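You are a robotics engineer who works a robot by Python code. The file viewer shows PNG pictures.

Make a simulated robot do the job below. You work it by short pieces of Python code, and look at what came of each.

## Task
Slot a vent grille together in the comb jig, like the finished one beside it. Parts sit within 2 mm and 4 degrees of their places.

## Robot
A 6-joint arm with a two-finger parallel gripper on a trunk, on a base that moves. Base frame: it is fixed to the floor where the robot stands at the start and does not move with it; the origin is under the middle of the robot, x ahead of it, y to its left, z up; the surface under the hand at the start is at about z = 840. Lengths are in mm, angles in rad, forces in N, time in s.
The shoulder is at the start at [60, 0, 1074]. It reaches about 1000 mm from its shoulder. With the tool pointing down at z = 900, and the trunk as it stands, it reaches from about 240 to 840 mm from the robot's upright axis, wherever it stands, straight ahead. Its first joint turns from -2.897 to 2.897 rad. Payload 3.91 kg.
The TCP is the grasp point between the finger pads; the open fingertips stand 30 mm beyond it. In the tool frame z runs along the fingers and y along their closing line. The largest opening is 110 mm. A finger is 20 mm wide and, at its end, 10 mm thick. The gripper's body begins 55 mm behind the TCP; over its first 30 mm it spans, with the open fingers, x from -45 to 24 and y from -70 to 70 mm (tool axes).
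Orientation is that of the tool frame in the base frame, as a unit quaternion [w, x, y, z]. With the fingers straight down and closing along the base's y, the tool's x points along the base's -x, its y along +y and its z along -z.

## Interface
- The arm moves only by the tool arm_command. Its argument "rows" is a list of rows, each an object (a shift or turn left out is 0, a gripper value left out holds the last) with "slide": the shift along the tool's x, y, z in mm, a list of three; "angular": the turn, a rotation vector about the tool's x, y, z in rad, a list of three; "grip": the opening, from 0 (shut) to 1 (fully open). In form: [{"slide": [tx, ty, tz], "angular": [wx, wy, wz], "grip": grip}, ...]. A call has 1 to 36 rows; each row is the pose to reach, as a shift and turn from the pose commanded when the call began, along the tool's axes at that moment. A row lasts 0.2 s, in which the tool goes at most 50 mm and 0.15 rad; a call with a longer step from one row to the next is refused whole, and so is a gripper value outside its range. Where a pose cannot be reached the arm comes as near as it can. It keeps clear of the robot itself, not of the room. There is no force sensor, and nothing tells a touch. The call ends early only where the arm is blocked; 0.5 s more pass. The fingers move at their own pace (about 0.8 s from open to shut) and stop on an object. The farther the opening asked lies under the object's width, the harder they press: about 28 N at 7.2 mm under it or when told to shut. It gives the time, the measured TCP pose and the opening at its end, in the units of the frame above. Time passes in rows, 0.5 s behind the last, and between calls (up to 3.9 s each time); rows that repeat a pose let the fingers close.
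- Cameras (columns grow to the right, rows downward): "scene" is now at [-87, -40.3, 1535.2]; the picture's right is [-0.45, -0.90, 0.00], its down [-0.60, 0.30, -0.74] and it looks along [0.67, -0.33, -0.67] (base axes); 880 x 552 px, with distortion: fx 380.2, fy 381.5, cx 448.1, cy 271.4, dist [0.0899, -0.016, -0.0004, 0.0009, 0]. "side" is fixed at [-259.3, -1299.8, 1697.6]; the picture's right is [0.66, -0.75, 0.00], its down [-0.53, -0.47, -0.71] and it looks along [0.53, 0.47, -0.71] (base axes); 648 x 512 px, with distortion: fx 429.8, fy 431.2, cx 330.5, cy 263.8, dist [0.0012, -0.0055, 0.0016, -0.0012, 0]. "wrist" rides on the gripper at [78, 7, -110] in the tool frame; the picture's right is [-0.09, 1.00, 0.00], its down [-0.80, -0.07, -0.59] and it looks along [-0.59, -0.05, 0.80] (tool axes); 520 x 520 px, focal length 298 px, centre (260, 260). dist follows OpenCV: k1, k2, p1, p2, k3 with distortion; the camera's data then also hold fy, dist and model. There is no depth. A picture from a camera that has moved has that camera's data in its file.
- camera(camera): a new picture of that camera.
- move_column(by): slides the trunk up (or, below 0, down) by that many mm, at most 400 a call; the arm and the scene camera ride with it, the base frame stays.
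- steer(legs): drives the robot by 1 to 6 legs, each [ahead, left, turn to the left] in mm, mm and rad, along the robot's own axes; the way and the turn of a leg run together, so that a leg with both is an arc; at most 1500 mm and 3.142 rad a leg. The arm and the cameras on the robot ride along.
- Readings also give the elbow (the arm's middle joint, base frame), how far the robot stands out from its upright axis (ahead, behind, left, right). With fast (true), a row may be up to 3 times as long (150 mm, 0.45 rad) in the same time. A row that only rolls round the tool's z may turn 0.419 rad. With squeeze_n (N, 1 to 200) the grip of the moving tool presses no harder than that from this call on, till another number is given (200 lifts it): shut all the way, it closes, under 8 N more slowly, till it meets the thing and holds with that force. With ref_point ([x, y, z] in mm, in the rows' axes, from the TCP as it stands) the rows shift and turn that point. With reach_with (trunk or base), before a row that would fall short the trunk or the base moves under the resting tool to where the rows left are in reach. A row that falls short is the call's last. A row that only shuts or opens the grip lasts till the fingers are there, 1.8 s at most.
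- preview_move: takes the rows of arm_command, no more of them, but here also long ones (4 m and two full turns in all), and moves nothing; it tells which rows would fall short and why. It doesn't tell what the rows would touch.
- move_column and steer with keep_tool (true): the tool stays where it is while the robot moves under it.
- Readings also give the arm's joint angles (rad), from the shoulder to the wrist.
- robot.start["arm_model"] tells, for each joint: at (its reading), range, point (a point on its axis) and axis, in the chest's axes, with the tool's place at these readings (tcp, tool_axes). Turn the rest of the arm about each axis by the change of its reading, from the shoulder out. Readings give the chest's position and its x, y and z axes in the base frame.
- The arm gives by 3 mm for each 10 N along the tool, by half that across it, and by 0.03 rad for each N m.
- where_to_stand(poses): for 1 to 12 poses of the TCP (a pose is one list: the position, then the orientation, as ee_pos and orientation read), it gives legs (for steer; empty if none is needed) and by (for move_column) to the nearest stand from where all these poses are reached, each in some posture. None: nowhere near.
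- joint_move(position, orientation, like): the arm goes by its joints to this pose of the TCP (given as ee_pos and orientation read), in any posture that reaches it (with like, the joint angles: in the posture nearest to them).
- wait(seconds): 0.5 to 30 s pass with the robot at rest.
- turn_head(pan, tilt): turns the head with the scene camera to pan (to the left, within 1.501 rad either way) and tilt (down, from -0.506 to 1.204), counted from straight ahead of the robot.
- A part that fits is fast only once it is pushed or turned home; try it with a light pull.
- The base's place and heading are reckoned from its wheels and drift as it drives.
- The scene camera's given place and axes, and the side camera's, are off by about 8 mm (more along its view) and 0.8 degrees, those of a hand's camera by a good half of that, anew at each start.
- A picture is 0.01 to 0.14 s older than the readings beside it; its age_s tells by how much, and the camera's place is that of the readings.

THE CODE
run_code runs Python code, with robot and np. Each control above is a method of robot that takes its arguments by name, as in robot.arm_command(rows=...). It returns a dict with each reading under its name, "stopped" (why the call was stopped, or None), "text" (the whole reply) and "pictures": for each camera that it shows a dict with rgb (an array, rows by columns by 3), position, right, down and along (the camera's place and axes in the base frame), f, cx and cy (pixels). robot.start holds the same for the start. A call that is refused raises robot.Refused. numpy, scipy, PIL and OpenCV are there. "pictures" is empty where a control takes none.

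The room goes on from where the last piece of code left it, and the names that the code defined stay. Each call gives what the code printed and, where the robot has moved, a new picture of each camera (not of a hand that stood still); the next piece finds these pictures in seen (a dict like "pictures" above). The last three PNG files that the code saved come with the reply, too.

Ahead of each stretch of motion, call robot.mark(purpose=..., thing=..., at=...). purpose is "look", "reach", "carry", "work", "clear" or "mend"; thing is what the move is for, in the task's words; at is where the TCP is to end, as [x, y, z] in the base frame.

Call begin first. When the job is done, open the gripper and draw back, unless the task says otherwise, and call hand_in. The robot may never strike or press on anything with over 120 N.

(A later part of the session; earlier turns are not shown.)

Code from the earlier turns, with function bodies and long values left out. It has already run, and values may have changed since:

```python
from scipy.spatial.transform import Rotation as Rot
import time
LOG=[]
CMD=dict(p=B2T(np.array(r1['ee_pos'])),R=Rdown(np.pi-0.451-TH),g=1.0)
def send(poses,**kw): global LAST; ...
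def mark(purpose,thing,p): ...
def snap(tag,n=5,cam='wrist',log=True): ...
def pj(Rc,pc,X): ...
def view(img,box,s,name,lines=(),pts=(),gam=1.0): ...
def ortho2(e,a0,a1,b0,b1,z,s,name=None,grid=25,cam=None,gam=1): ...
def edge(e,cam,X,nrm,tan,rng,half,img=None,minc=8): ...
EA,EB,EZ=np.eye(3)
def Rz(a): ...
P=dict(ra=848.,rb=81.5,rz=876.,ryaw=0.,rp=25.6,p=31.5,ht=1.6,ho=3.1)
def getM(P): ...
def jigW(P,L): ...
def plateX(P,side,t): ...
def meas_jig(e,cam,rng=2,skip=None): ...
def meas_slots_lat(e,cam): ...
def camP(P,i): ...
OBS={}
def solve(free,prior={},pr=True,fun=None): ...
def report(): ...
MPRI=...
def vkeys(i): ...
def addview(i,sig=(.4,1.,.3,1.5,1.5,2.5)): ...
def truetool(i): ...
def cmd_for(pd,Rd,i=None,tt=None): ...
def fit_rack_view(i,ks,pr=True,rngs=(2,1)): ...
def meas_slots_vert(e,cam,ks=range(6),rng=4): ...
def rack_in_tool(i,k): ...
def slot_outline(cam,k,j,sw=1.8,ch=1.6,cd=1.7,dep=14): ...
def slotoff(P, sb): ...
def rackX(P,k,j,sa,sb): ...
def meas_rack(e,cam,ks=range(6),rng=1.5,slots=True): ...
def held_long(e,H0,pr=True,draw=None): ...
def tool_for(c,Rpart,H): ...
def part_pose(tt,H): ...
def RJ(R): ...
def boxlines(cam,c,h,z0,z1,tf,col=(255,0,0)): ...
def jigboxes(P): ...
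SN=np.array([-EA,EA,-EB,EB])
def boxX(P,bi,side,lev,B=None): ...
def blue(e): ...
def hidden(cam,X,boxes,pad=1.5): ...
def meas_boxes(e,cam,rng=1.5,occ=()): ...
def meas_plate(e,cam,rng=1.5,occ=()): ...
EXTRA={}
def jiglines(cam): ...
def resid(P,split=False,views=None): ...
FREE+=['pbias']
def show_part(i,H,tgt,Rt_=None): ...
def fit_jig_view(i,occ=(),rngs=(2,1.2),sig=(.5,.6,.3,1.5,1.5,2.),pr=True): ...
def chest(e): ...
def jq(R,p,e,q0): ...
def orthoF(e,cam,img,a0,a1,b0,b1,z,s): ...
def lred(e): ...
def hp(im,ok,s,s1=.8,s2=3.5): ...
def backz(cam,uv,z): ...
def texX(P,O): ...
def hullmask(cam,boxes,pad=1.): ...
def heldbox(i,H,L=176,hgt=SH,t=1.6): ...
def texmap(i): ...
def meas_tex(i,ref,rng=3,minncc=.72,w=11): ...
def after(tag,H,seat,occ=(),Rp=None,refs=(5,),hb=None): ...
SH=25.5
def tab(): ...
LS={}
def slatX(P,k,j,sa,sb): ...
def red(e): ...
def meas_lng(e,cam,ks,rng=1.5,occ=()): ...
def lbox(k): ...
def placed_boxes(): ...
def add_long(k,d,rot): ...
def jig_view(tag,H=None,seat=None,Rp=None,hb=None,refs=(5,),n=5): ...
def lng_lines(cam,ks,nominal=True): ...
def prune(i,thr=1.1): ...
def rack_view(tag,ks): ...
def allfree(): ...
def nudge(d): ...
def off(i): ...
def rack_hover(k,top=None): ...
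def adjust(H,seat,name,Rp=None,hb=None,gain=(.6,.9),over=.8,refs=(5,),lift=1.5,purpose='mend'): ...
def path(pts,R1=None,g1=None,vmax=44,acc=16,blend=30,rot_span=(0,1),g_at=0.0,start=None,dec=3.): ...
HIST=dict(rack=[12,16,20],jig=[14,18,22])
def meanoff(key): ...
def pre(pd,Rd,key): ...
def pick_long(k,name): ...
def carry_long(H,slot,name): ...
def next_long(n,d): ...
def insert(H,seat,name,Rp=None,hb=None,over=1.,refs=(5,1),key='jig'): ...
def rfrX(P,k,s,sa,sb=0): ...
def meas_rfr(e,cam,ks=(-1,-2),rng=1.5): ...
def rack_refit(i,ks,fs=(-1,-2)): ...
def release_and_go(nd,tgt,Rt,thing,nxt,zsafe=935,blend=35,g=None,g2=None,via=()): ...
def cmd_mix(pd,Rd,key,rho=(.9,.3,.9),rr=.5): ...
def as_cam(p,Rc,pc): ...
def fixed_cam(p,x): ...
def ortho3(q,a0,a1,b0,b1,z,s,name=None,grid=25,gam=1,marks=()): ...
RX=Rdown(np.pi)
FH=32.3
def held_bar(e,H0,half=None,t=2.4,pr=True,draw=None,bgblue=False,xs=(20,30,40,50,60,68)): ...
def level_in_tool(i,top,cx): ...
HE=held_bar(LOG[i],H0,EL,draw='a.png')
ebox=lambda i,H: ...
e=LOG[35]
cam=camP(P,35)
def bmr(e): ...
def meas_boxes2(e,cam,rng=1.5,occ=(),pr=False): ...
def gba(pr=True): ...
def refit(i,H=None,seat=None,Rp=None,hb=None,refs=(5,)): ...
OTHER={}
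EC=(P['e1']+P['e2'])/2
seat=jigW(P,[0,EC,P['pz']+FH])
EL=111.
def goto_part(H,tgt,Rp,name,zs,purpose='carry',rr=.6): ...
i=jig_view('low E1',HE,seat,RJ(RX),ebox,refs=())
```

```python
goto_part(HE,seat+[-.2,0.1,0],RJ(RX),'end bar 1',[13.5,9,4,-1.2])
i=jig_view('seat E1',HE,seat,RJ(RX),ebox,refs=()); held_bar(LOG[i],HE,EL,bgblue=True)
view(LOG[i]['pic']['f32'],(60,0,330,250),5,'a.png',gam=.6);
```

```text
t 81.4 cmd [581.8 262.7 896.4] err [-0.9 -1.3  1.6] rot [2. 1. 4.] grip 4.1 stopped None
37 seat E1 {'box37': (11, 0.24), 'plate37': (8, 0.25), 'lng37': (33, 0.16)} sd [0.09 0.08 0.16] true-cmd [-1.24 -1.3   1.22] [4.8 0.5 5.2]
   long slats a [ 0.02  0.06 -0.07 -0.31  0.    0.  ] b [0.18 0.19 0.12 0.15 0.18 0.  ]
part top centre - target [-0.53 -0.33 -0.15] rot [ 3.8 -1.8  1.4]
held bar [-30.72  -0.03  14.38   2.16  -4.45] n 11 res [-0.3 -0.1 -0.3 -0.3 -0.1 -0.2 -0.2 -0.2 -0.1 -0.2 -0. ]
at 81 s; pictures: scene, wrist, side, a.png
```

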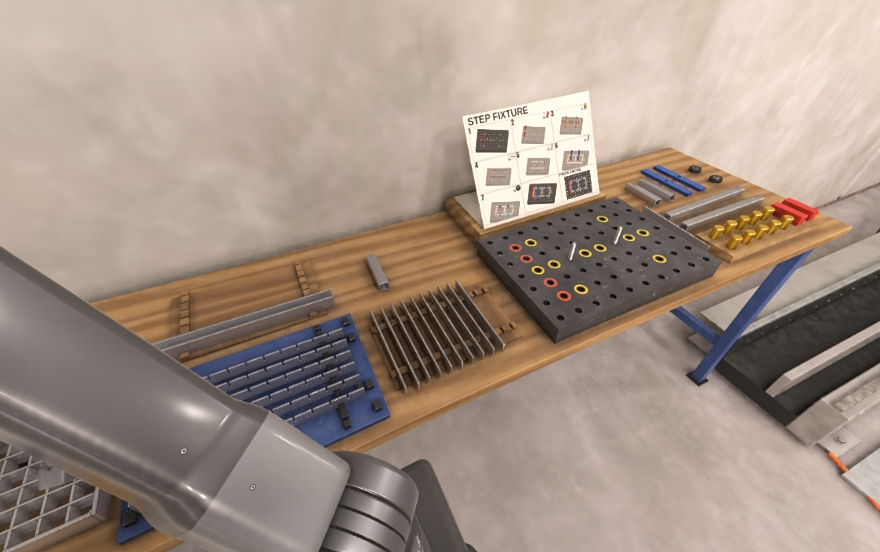

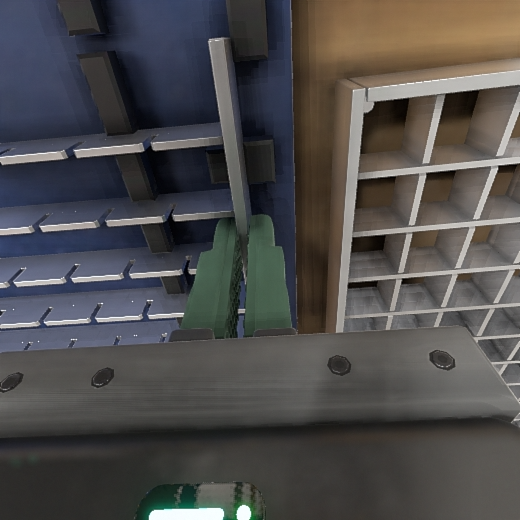

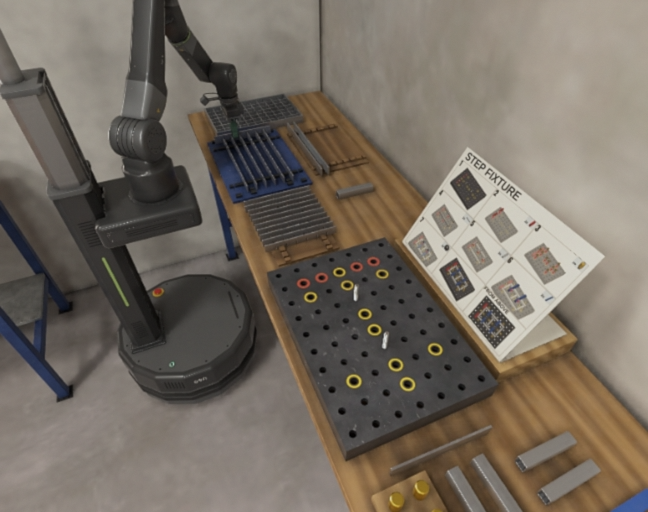

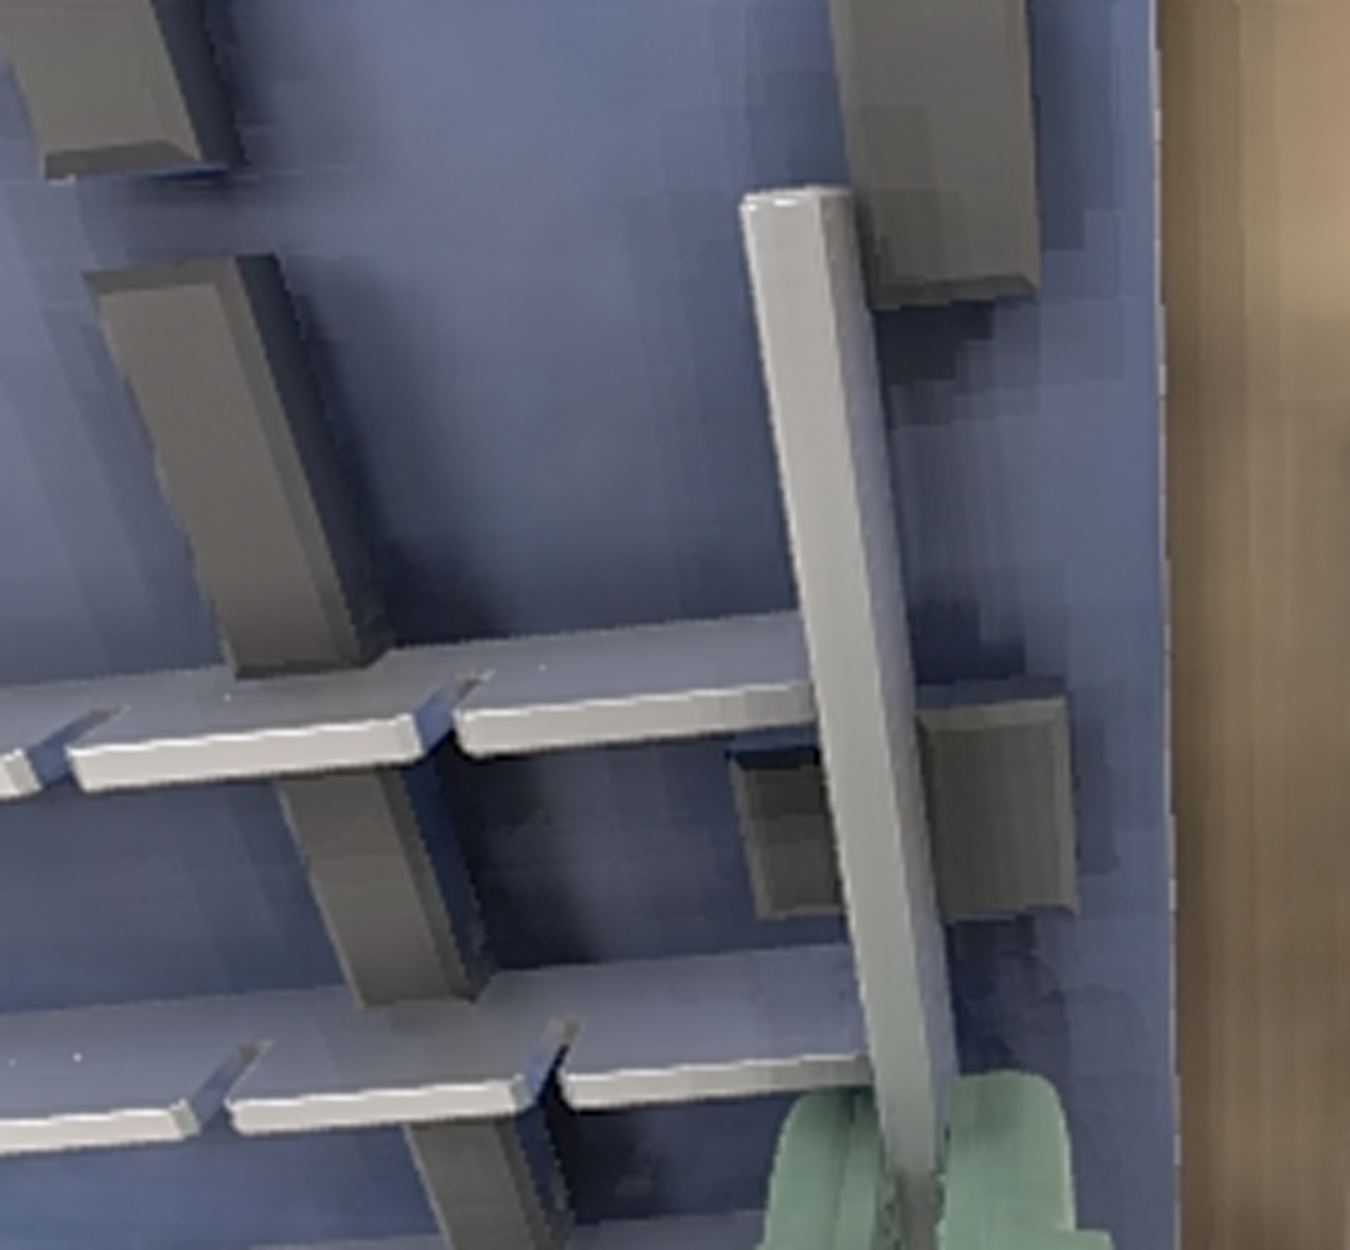

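```python
c,R=part_pose(truetool(37),HE); OTHER['E1']=(c-[111,2.8,FH],c+[111,2.8,0])
for q in range(6): MPRI['lb%d'%q]=(0.15,.4)
tgt=np.array([577,-163,975.]); Rt=RJ(RX)
p1=CMD['p'].copy(); R1=CMD['R']
mark('clear','end bar 1',p1); send([(p1,R1,14/110)])
mark('reach','cross slat 1',tgt)
r=send(path([[p1[0],p1[1],955],tgt],Rt,blend=35,rot_span=(.1,.9),dec=6))
e=snap('over short rack'); iS=len(LOG)-1; addview(iS,(.8,.8,.7,1.5,1.5,1.5))
ortho2(e,480,740,-420,-60,872.8,4,'a.png',cam=camP(P,iS),gam=.7)
view(e['pic']['f32'],(0,0,520,350),3,'b.png',gam=.6);
```

```text
t 82.2 cmd [581.8 262.7 896.4] err [-1.3  0.4  0.2] rot [0. 0. 4.] grip 14.2 stopped None
t 86.0 cmd [ 577. -163.  975.] err [-1.  -2.1  0.1] rot [-0. -0. -2.] grip 14.2 stopped None
at 86 s; pictures: scene, wrist, side, a.png, b.png
```

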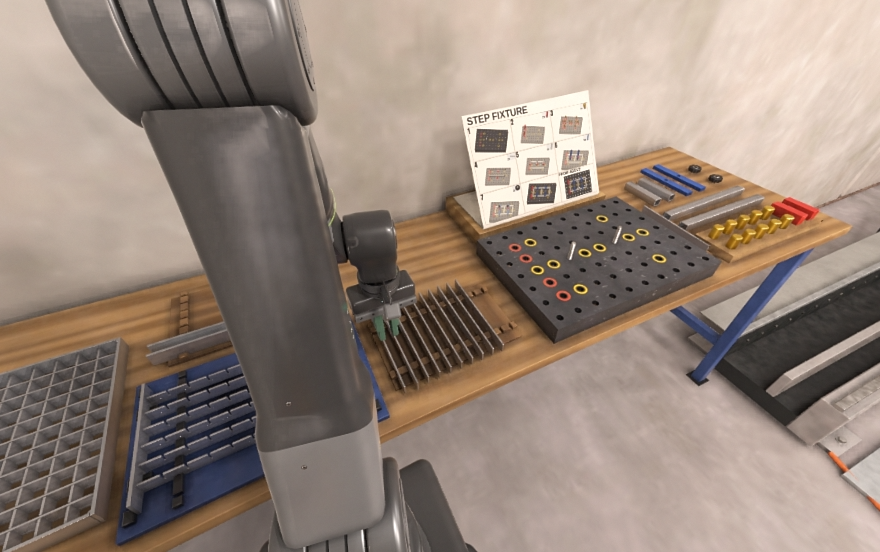

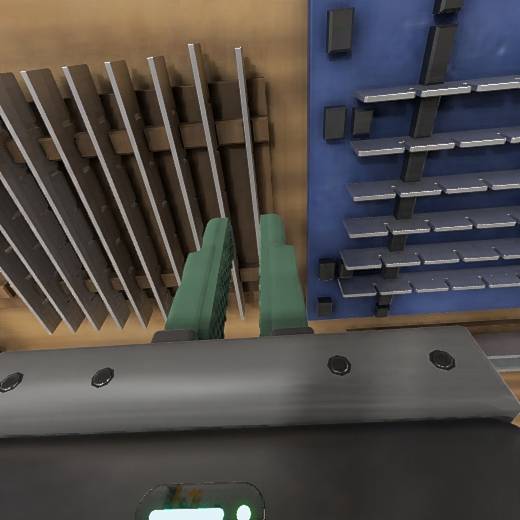

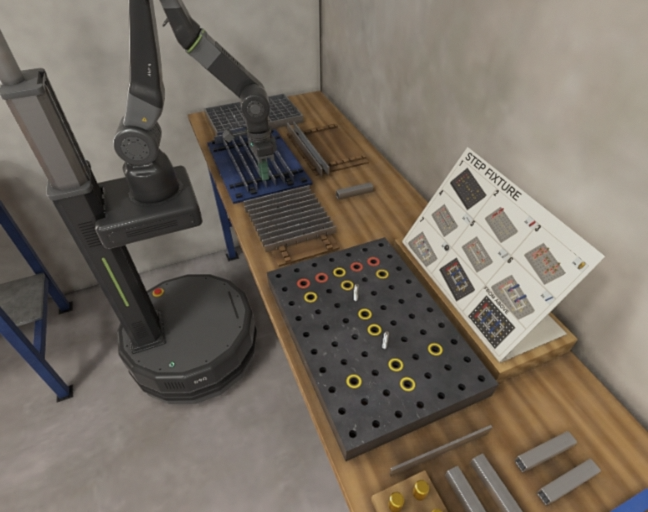

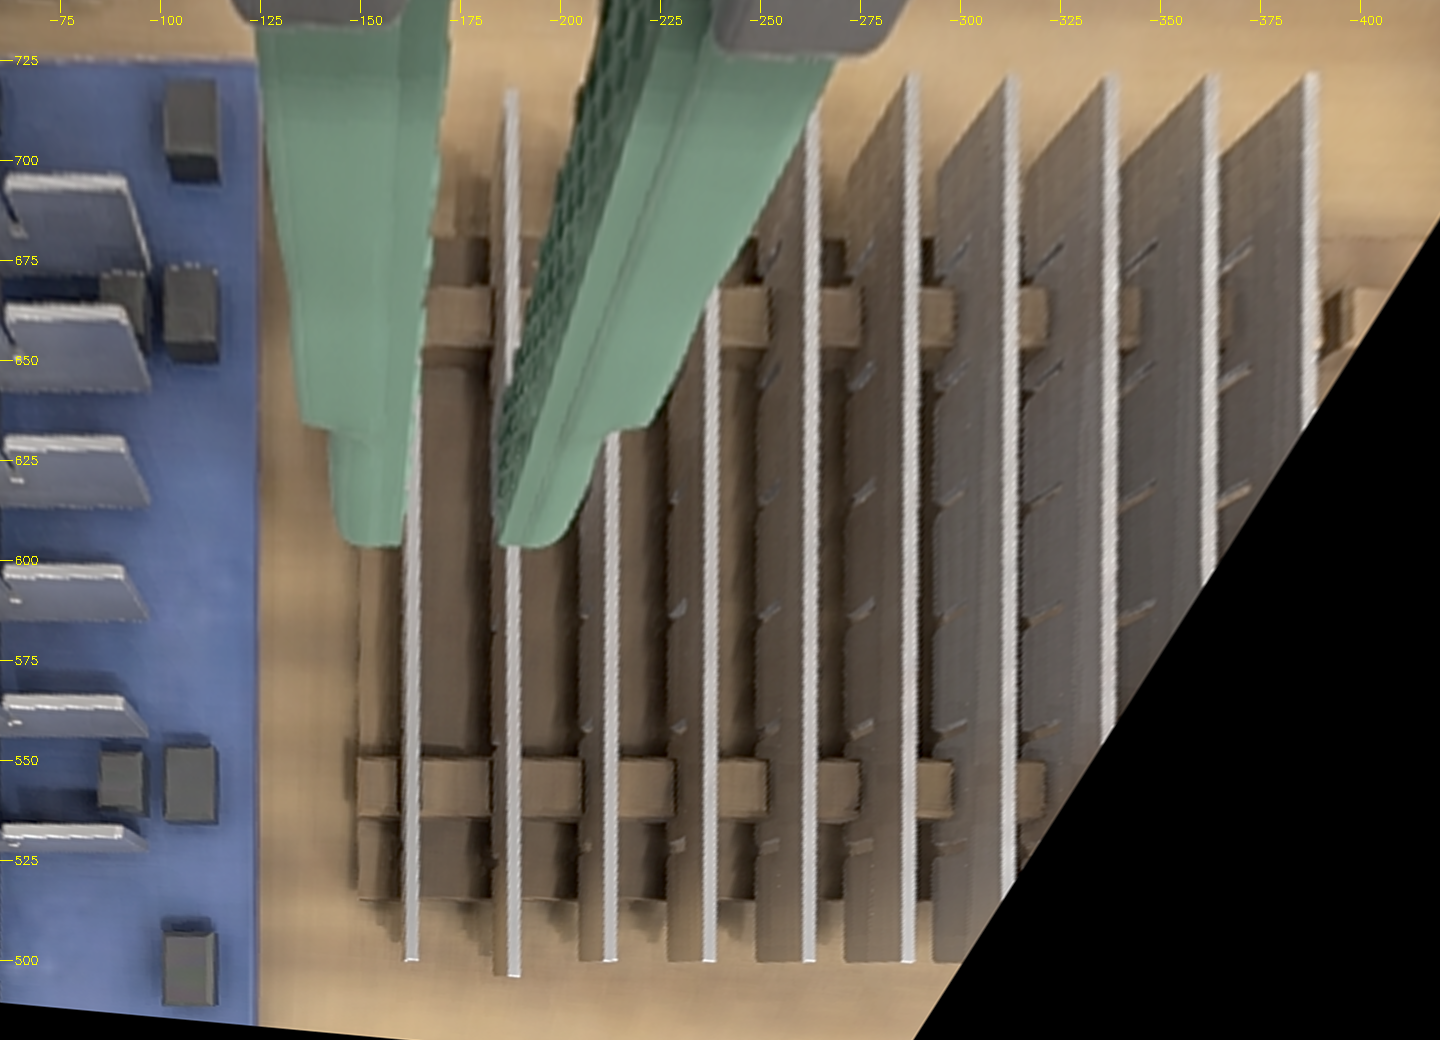

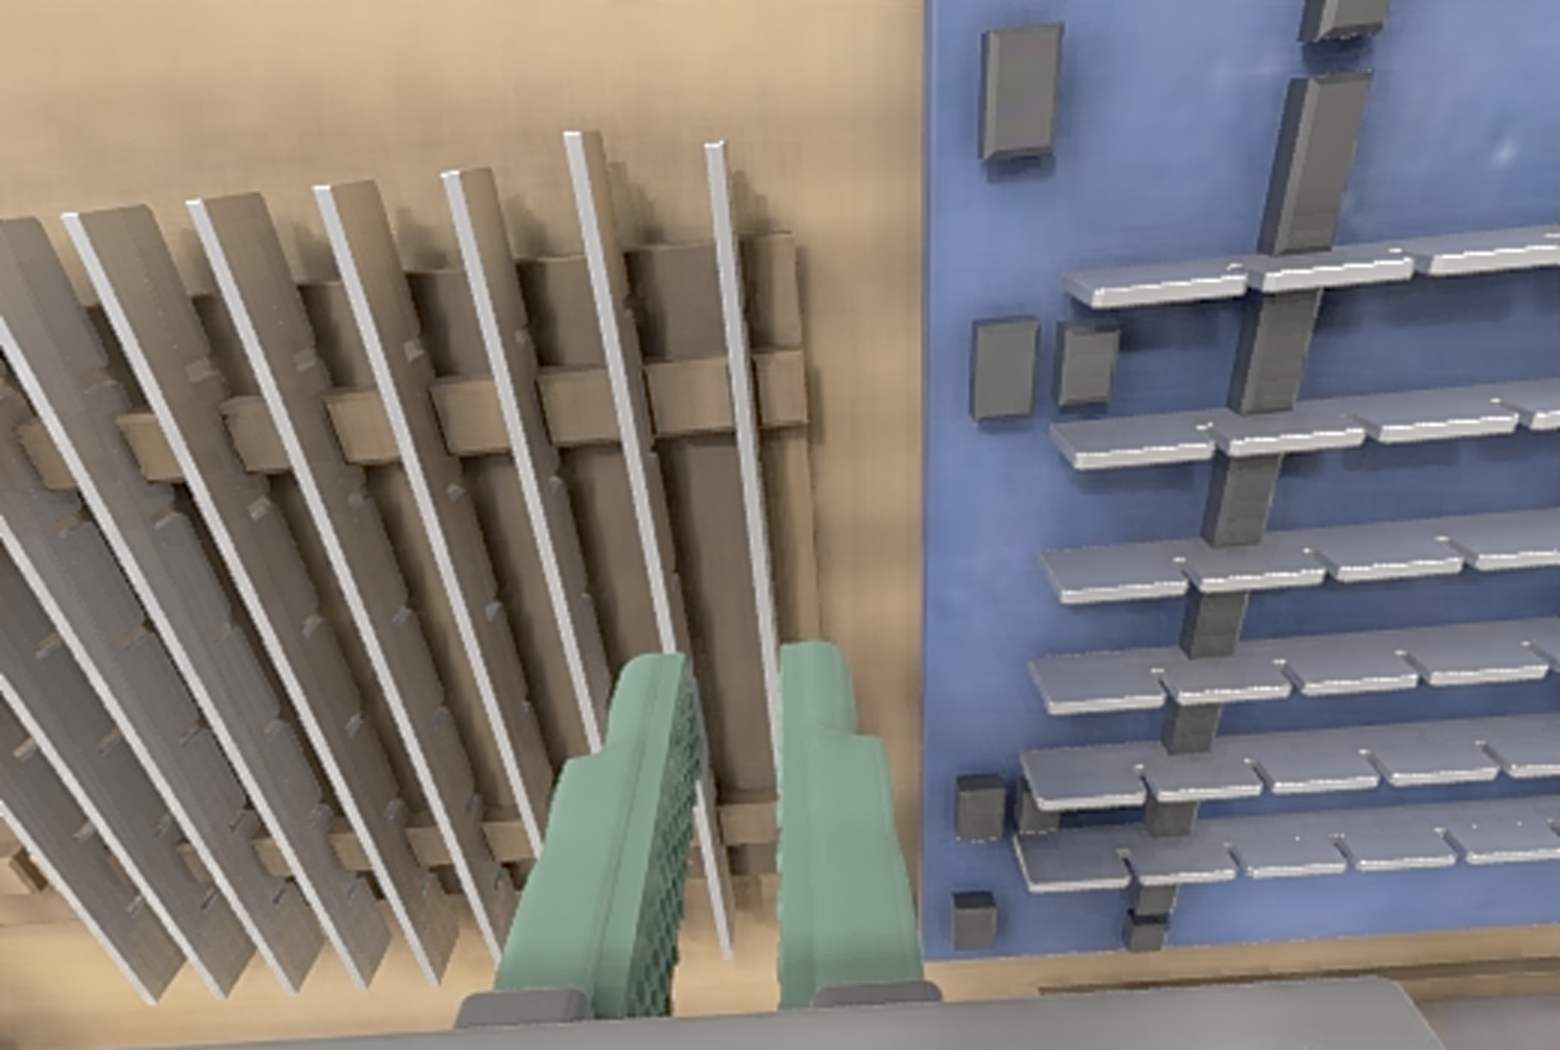

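```python
refit(iS,refs=())
P.update(qa=611.,qb=-162.9,qz=872.8,qyaw=-3.,qp=24.9,cl=111.,wa0=-71.8,wa1=-56.2,wz=858.)
for k in range(10): P['qda%d'%k]=0.; P['qdb%d'%k]=0.; MPRI['qda%d'%k]=(0,.15); MPRI['qdb%d'%k]=(0,.1)
P['qda1']=-4.; MPRI['qda1']=(-4,2); MPRI['qdb1']=(0,.6)
def qW(P,L): return np.asarray(L,float)@Rz(P['qyaw']/1000).T+[P['qa'],P['qb'],0]
def qX(P,k,s,sa,sb):
    k,s,sa,sb=np.broadcast_arrays(*map(np.asarray,(k,s,sa,sb))); ki=k.astype(int)
    da=np.array([P['qda%d'%q] for q in range(10)])[ki]; db=np.array([P['qdb%d'%q] for q in range(10)])[ki]
    return qW(P,np.stack([s+sa*P['cl']+da,-k*P['qp']+sb*P['ht']+db,0*s+P['qz']],-1))
def wX(P,k,w):
    k,w=np.broadcast_arrays(np.asarray(k,float),np.asarray(w))
    return qW(P,np.stack([np.where(w==0,P['wa0'],P['wa1']),-k*P['qp'],0*k+P['wz']],-1))
EXTRA['q']=lambda P,O:qX(P,*O[:,:4].T); EXTRA['w']=lambda P,O:wX(P,O[:,0],O[:,1])
def qbox(k):
    c=qX(P,k,0.,0,0); return c-[111,2,SH],c+[111,2,0]
def meas_q(e,cam,ks,rng=1.5,occ_ks=None):
    O=[];W=[]
    for k in ks:
        for s in np.arange(-90,91,30.):
            for sb in(-1,1):
                m=edge(e,cam,qX(P,k,s,0,sb),sb*EB,EA,rng,8,img=blue(e))
                if m: O.append((k,s,0,sb,*m[0],*m[1]))
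        for sa in(-1,1):
            m=edge(e,cam,qX(P,k,0.,sa,0),sa*EA,EB,rng+.5,.7,img=blue(e))
            if m: O.append((k,0,sa,0,*m[0],*m[1]))
    occ=[qbox(k) for k in (ks if occ_ks is None else occ_ks)]
    for k in np.arange(-.3,11,1/3):
        if abs(k-round(k))<.25 or abs(k-round(k))>.45: continue
        for w in(0,1):
            X=wX(P,k,w)
            if any(hidden(cam,X+s*EB,occ,.5) for s in(-3,3)): continue
            m=edge(e,cam,X,EA if w else -EA,EB,rng,3,img=red(e),minc=2.5)
            if m: W.append((k,w,*m[0],*m[1]))
    return np.array(O).reshape(-1,8),np.array(W).reshape(-1,6)
QF='qa qb qz qyaw qp cl wa0 wa1 wz'.split()+['qda%d'%k for k in range(10)]+['qdb%d'%k for k in range(10)]
MPRI.update(qz=(P['rz'],.3),wz=(858,1))
for rng in(2.5,1.2):
    OBS[iS]['q'],OBS[iS]['w']=meas_q(LOG[iS],camP(P,iS),range(10),rng)
    solve(QF+vkeys(iS),MPRI,rng<2,fun=lambda Q:resid(Q,views=[iS]))
print({k:(len(v),round(float(np.sqrt(np.mean((v*.4)**2))),2)) for k,v in resid(P,True,[iS]).items()})
view(LOG[iS]['pic']['f32'],(0,20,300,340),4.5,'a.png',pts=np.r_[OBS[iS]['q'][:,4:6],OBS[iS]['w'][:,2:4]],gam=.7);
```

```text
38 over short rack {'box38': (15, 0.35), 'plate38': (9, 0.25), 'lng38': (60, 0.24)} sd [0.18 0.17 0.29] true-cmd [-2.26 -1.8   0.17] [ 3.7 -2.4 -0.8]
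   long slats a [-0.06 -0.09  0.06 -0.17  0.04  0.21] b [0.48 0.44 0.37 0.35 0.33 0.11]
qa 610.58±0.30, qb -163.56±0.16, qz 872.83±0.30, qyaw -5.05±1.08, qp 24.97±0.06, cl 111.75±0.28, wa0 -72.43±0.35, wa1 -57.46±0.38, wz 858.01±1.00, qda0 0.01±0.13, qda1 -3.98±0.20, qda2 -0.04±0.12, qda3 -0.01±0.12, qda4 0.04±0.12, qda5 -0.03±0.12, qda6 -0.02±0.15, qda7 0.02±0.15, qda8 0.00±0.15, qda9 0.02±0.15, qdb0 -0.02±0.09, qdb1 -0.38±0.14, qdb2 0.00±0.08, qdb3 0.02±0.08, qdb4 0.01±0.07, qdb5 0.01±0.07, qdb6 0.00±0.08, qdb7 -0.00±0.08, qdb8 -0.00±0.09, qdb9 -0.01±0.09, v38_0 -1.06±0.13, v38_1 -0.24±0.14, v38_2 1.27±0.22, v38_3 2.07±0.97, v38_4 -0.69±0.82, v38_5 -0.69±0.72
{'box38': (15, 0.35), 'plate38': (9, 0.3), 'lng38': (60, 0.24), 'q38': (101, 0.2), 'w38': (15, 0.33)}
at 86 s; pictures: a.png
```

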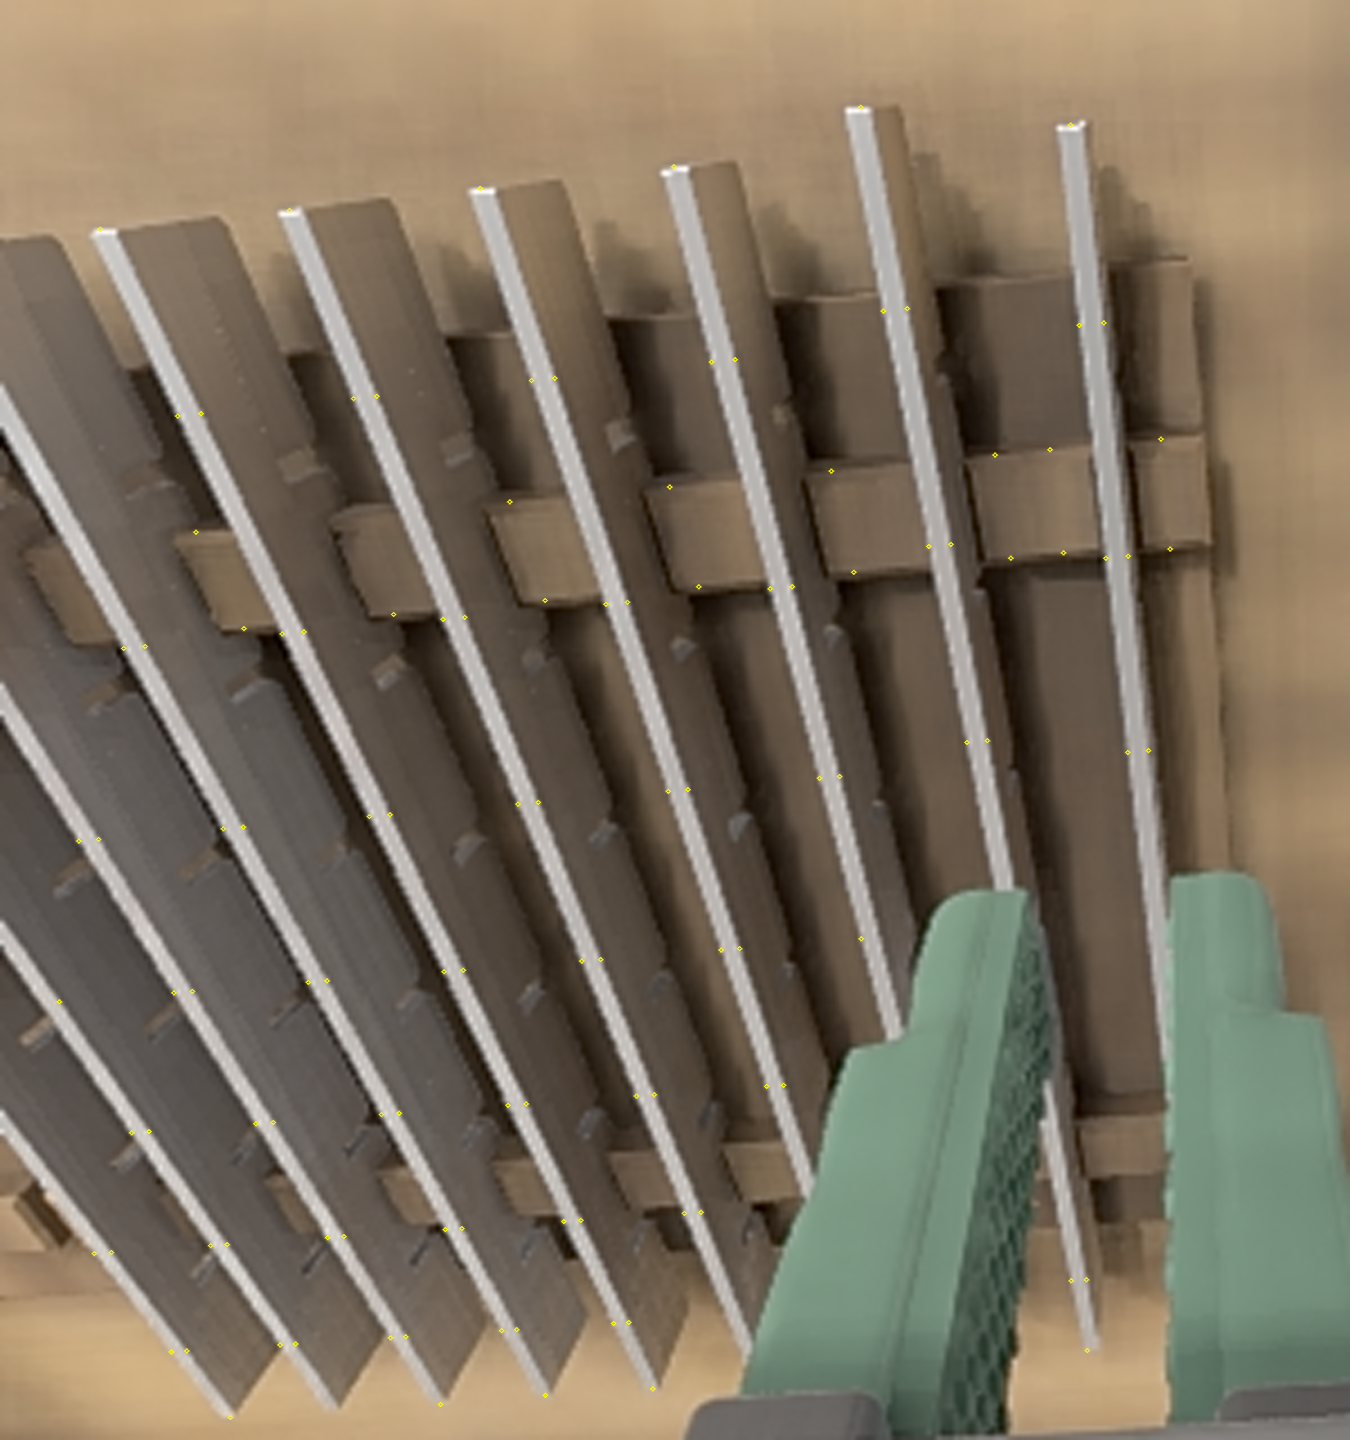

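```python
def q_refit(i,ks,occ_ks=None):
    e=LOG[i]; fun=lambda Q:resid(Q,views=[i])
    for it,rng in enumerate((2.5,1.3,.9)):
        OBS[i]={}; OBS[i]['q'],OBS[i]['w']=meas_q(e,camP(P,i),ks,rng,occ_ks)
        solve(vkeys(i),MPRI,False,fun=fun)
        if it: prune(i)
        sd_=solve(vkeys(i),MPRI,False,fun=fun)
    Rt,pt=truetool(i)
    print(i,e['tag'],{k:(len(v),round(float(np.sqrt(np.mean((v*.4)**2))),2)) for k,v in resid(P,True,[i]).items()},'sd',np.round([sd_[k] for k in vkeys(i)[:3]],2),'true-cmd',(pt-e['cmd']['p']).round(2),(1000*Rot.from_matrix(Rt@e['cmd']['R'].T).as_rotvec()).round(1))
def q_view(tag,ks,occ_ks=None):
    e=snap(tag); i=len(LOG)-1; addview(i,(.8,.8,.7,1.5,1.5,1.5)); q_refit(i,ks,occ_ks); return i
def q_in_tool(i,k):
    Rt,pt=truetool(i); c=Rt.T@(qX(P,k,0.,0,0)-pt); d=Rt.T@(-Rz(P['qyaw']/1000)@EA)
    return np.r_[c,1000*d[1]/d[0],1000*d[2]/d[0]]
HIST['q']=[iS]
GD=15.5   # TCP above the slat's top: fingertips 14.5 mm down its side
def pick_cross(k,name,rho=(.8,.6,.8)):
    pd=qX(P,k,0.,0,0)+[0,0,GD]; pc_,Rc_=cmd_mix(pd,Rz(P['qyaw']/1000)@RX,'q',rho)
    mark('reach',name,pc_)
    far=CMD['p'][2]-pc_[2]>50
    r=send(path(([pc_+[0,0,38]] if far else [])+[pc_],Rc_,acc=12,dec=4 if far else 5,blend=25,rot_span=(0,.7))+[(pc_,Rc_,0.0)])
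    assert 1<r['grip_width']<4 and not r['stopped']
    i=q_view('grip '+name,range(k+1,10),range(k,10)); H=q_in_tool(i,k); print('in hand',H.round(2)); H[1]=.15; H[3]=0.
    return H
H=pick_cross(0,'cross slat 1')
i=len(LOG)-1; view(LOG[i]['pic']['f32'],(0,0,330,260),4.5,'a.png',pts=np.r_[OBS[i]['q'][:,4:6],OBS[i]['w'][:,2:4]],gam=.7);
```

```text
t 88.3 cmd [ 612.8 -161.7  888.2] err [-1.  -2.7 -0.4] rot [ 1.  6. -2.] grip 2.4 stopped None
39 grip cross slat 1 {'q39': (27, 0.18), 'w39': (9, 0.51)} sd [0.08 0.13 0.25] true-cmd [-2.42 -1.82 -0.59] [ 0.3  6.  -1.7]
in hand [-0.36 -0.03 14.78 -0.94  7.61]
at 88 s; pictures: scene, wrist, side, a.png
```

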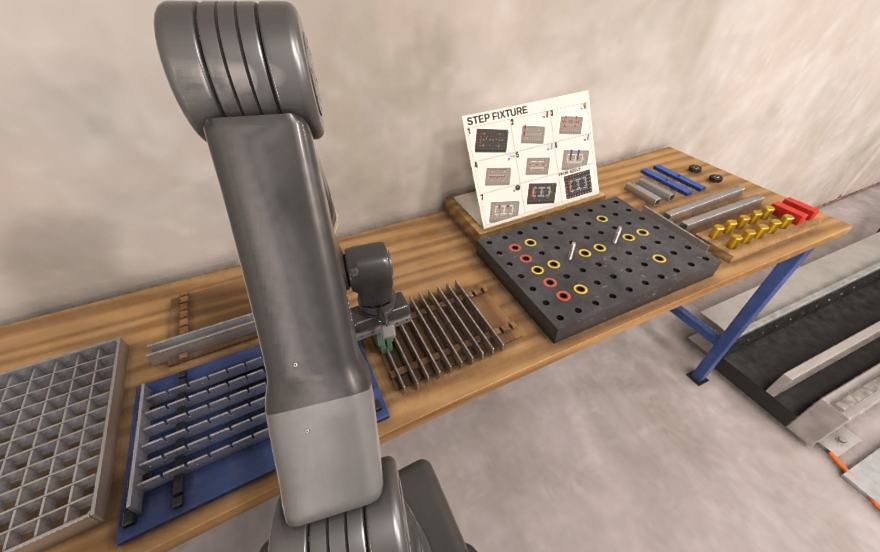

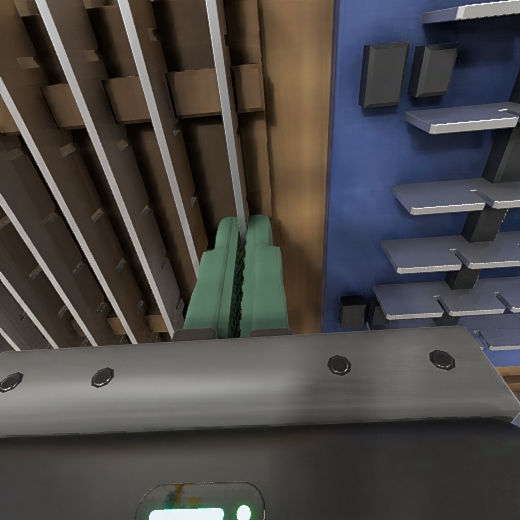

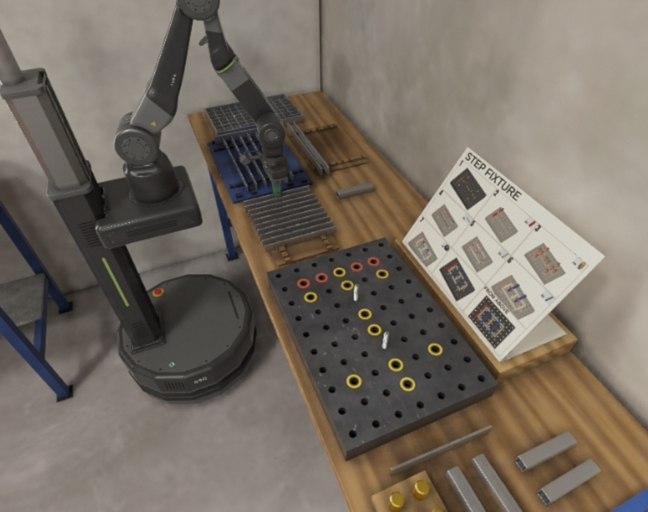

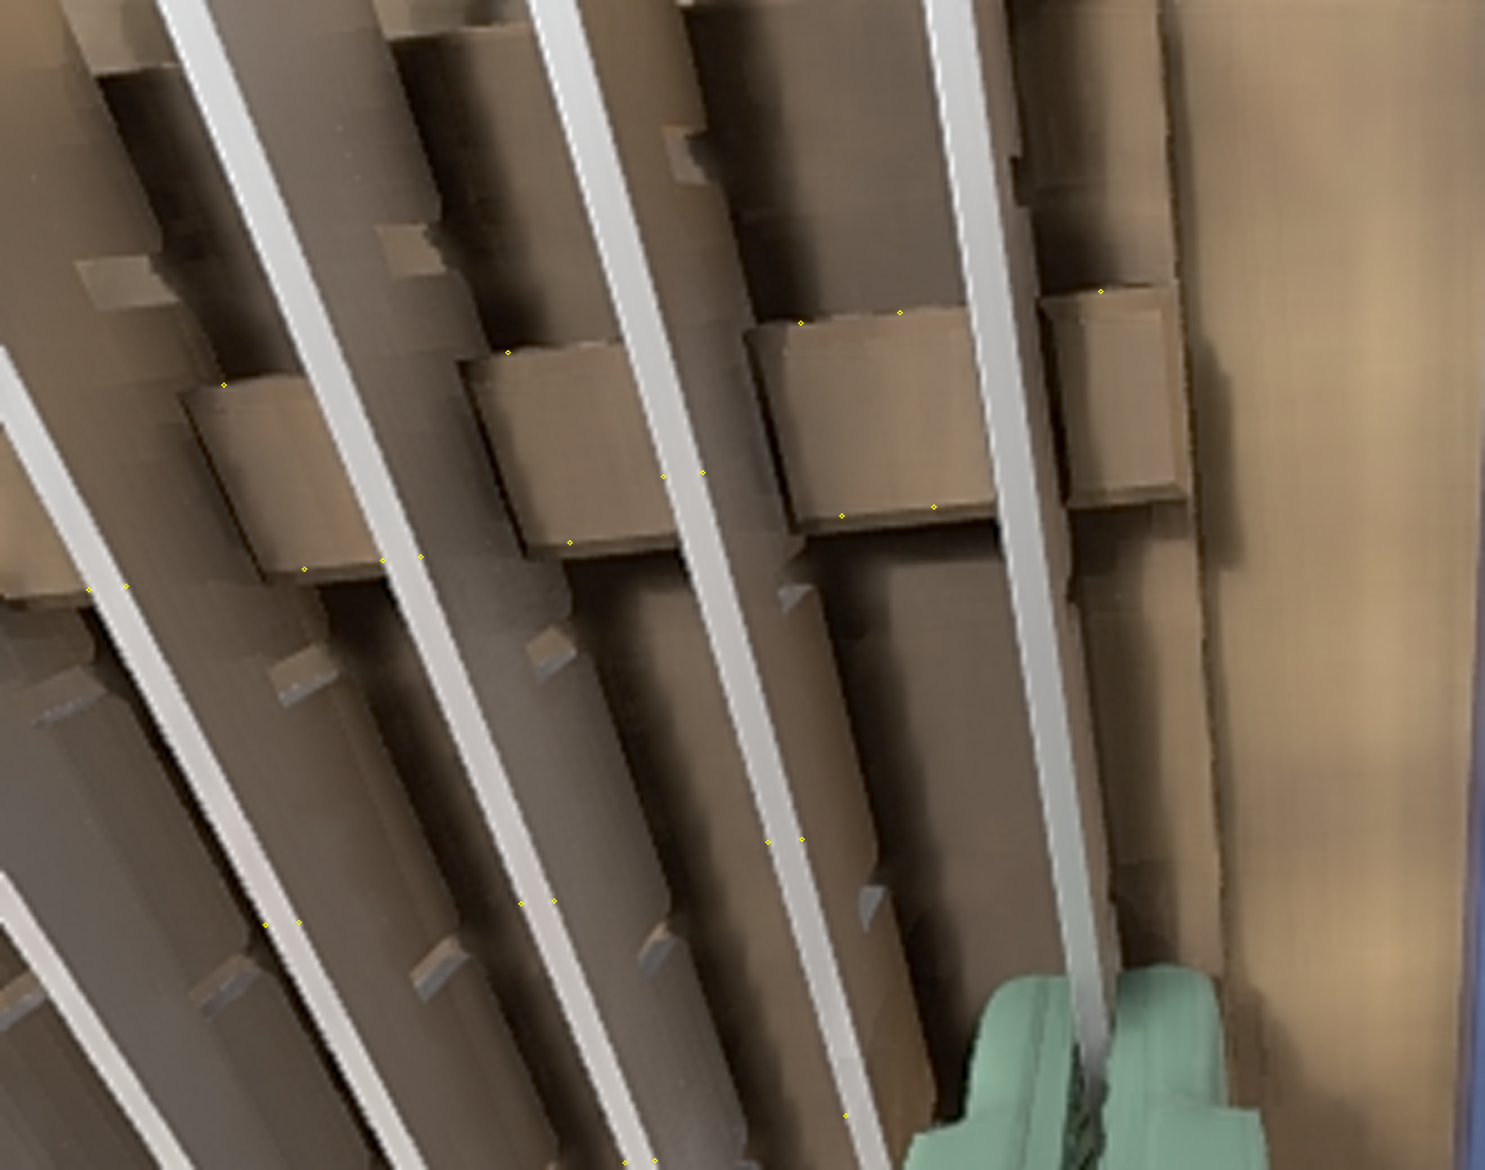

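```python
i=39; keepq=(OBS[i]['q'],OBS[i]['w']); refit(i,refs=()); OBS[i]['q']=keepq[0]; OBS[i]['w']=keepq[1][keepq[1][:,1]==0]
OBS[iS]['w']=OBS[iS]['w'][OBS[iS]['w'][:,1]==0]
MPRI['wz']=(858,2)
solve([k for k in QF if k!='wa1']+vkeys(iS)+vkeys(39),MPRI,fun=lambda Q:resid(Q,views=[iS,39]))
H=q_in_tool(39,0); print(H.round(2)); H[1]=.15; H[3]=0
def cross_slots(cam,c,R,col=(255,0,0),side=1):
    L=[]
    for s in(80,48,16):
        for d in(-1.8,1.8):
            A=c+R@[s+d,side*1.5,12.7]; B_=c+R@[s+d,side*1.5,SH-1.6]; L.append((pj(*cam,A),pj(*cam,B_),col))
    L.append((pj(*cam,c+R@[88,side*1.5,SH]),pj(*cam,c+R@[10,side*1.5,SH]),(0,255,0)))
    return L
cam=camP(P,39); L=sum([cross_slots(cam,qX(P,k,0.,0,0),Rz(P['qyaw']/1000)@RX) for k in range(5)],[])
view(LOG[39]['pic']['f32'],(0,0,260,230),6,'a.png',L,gam=.7);
```

```text
39 grip cross slat 1 {'box39': (9, 0.63), 'lng39': (10, 0.14)} sd [0.13 0.19 0.3 ] true-cmd [-2.55 -1.46 -0.23] [ 1.4  5.6 -1.4]
   long slats a [-0.   -0.14 -0.05 -0.28 -0.    0.  ] b [0.15 0.15 0.46 0.4  0.26 0.15]
qa 610.48±0.30, qb -163.44±0.14, qz 872.86±0.29, qyaw -4.67±0.96, qp 24.93±0.06, cl 111.59±0.28, wa0 -72.31±0.34, wz 857.96±1.05, qda0 0.02±0.12, qda1 -3.96±0.20, qda2 -0.04±0.12, qda3 -0.01±0.12, qda4 0.04±0.12, qda5 -0.03±0.12, qda6 -0.02±0.15, qda7 0.02±0.15, qda8 0.00±0.15, qda9 0.02±0.15, qdb0 -0.02±0.09, qdb1 -0.31±0.11, qdb2 0.01±0.07, qdb3 0.01±0.07, qdb4 0.01±0.07, qdb5 0.01±0.07, qdb6 0.00±0.08, qdb7 0.00±0.08, qdb8 -0.00±0.09, qdb9 -0.01±0.09, v38_0 -1.03±0.12, v38_1 -0.19±0.13, v38_2 0.99±0.19, v38_3 2.37±0.91, v38_4 -1.12±0.79, v38_5 -0.37±0.67, v39_0 -2.02±0.10, v39_1 1.44±0.11, v39_2 1.58±0.13, v39_3 1.60±1.03, v39_4 0.13±1.07, v39_5 0.14±0.88
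[-0.39 -0.25 15.07 -0.91  7.46]
at 88 s; pictures: a.png
```

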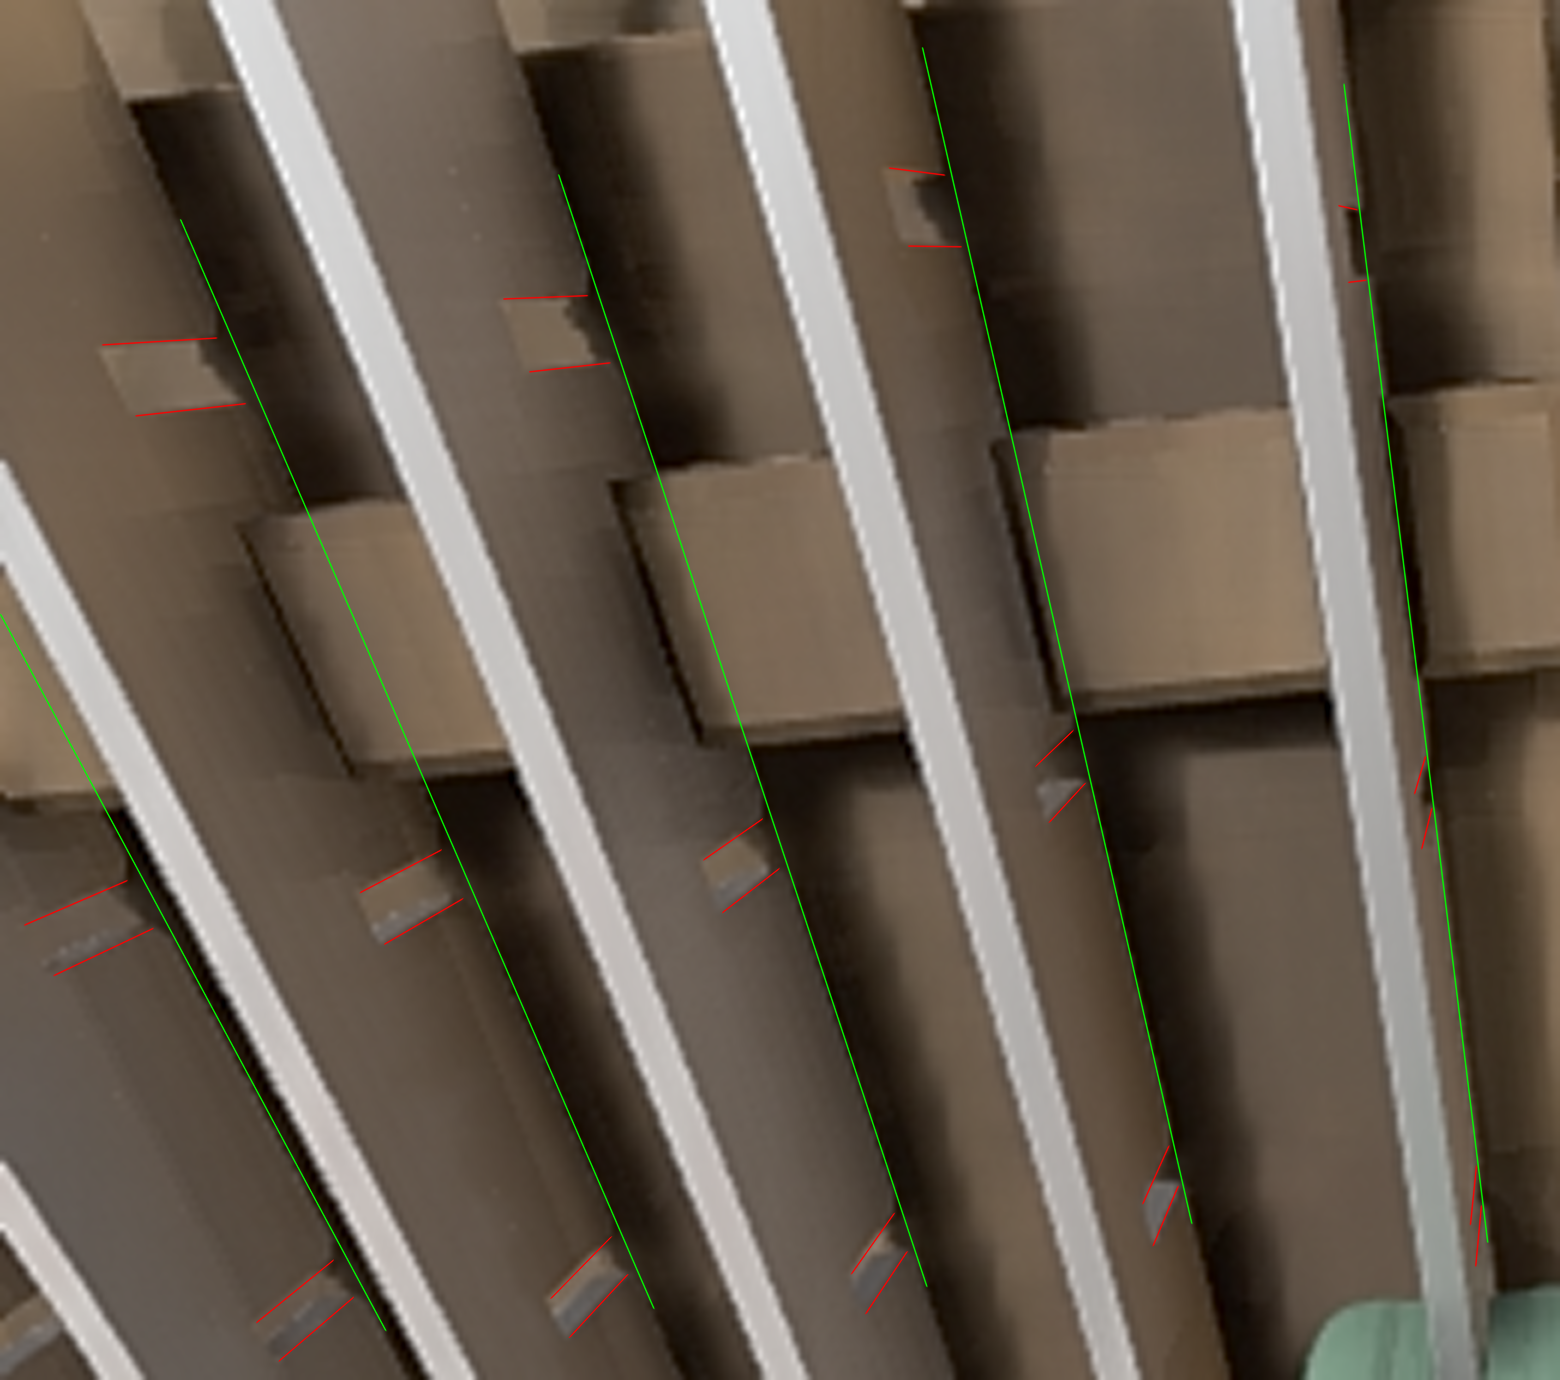

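```python
cbox=lambda i,H: heldbox(i,H,112,SH,1.6)
HIST['x']=[35,36,38]
def xseat(j):
    lb=np.mean([P['lb%d'%q] for q in range(5)]); return jigW(P,[0,j*P['p']+lb,P['pz']+SH])
def carry_cross(H,j,name):
    seat=xseat(j); pd,Rd=pre(*tool_for(seat+[0,0,30],RJ(RX),H),'x'); p0=CMD['p'].copy()
    mark('carry',name,pd)
    r=send(path([[p0[0],p0[1],950],[pd[0],pd[1],955],pd],Rd,blend=[28,25],acc=13,rot_span=(.15,.8)))
    assert not r['stopped']
    i=jig_view('hover '+name,H,seat,RJ(RX),cbox,refs=()); HIST['x'].append(i)
    return xseat(j),i
def held_view(i,H,name,box=(130,0,350,240),s=5):
    cam=camP(P,i); c,R=part_pose(truetool(i),H)
    return view(LOG[i]['pic']['f32'],box,s,name,cross_slots(cam,c,R),OBS[i]['lng'][:,4:6],gam=.7)
seat,i=carry_cross(H,2.5,'cross slat 1'); held_view(i,H,'a.png');
```

```text
t 92.1 cmd [612.3 164.6 921.8] err [ 0.4 -1.7  0.1] rot [0. 3. 0.] grip 2.3 stopped None
40 hover cross slat 1 {'box40': (4, 0.22), 'lng40': (94, 0.17)} sd [0.15 0.12 0.1 ] true-cmd [-0.97 -0.82 -0.1 ] [3.4 2.1 3. ]
   long slats a [-0.12 -0.08  0.04 -0.23  0.03  0.08] b [ 0.29  0.21  0.12  0.06 -0.04 -0.1 ]
part top centre - target [-0.1   0.15 29.82] rot [1.  1.6 0.4]
at 92 s; pictures: scene, wrist, side, a.png
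```

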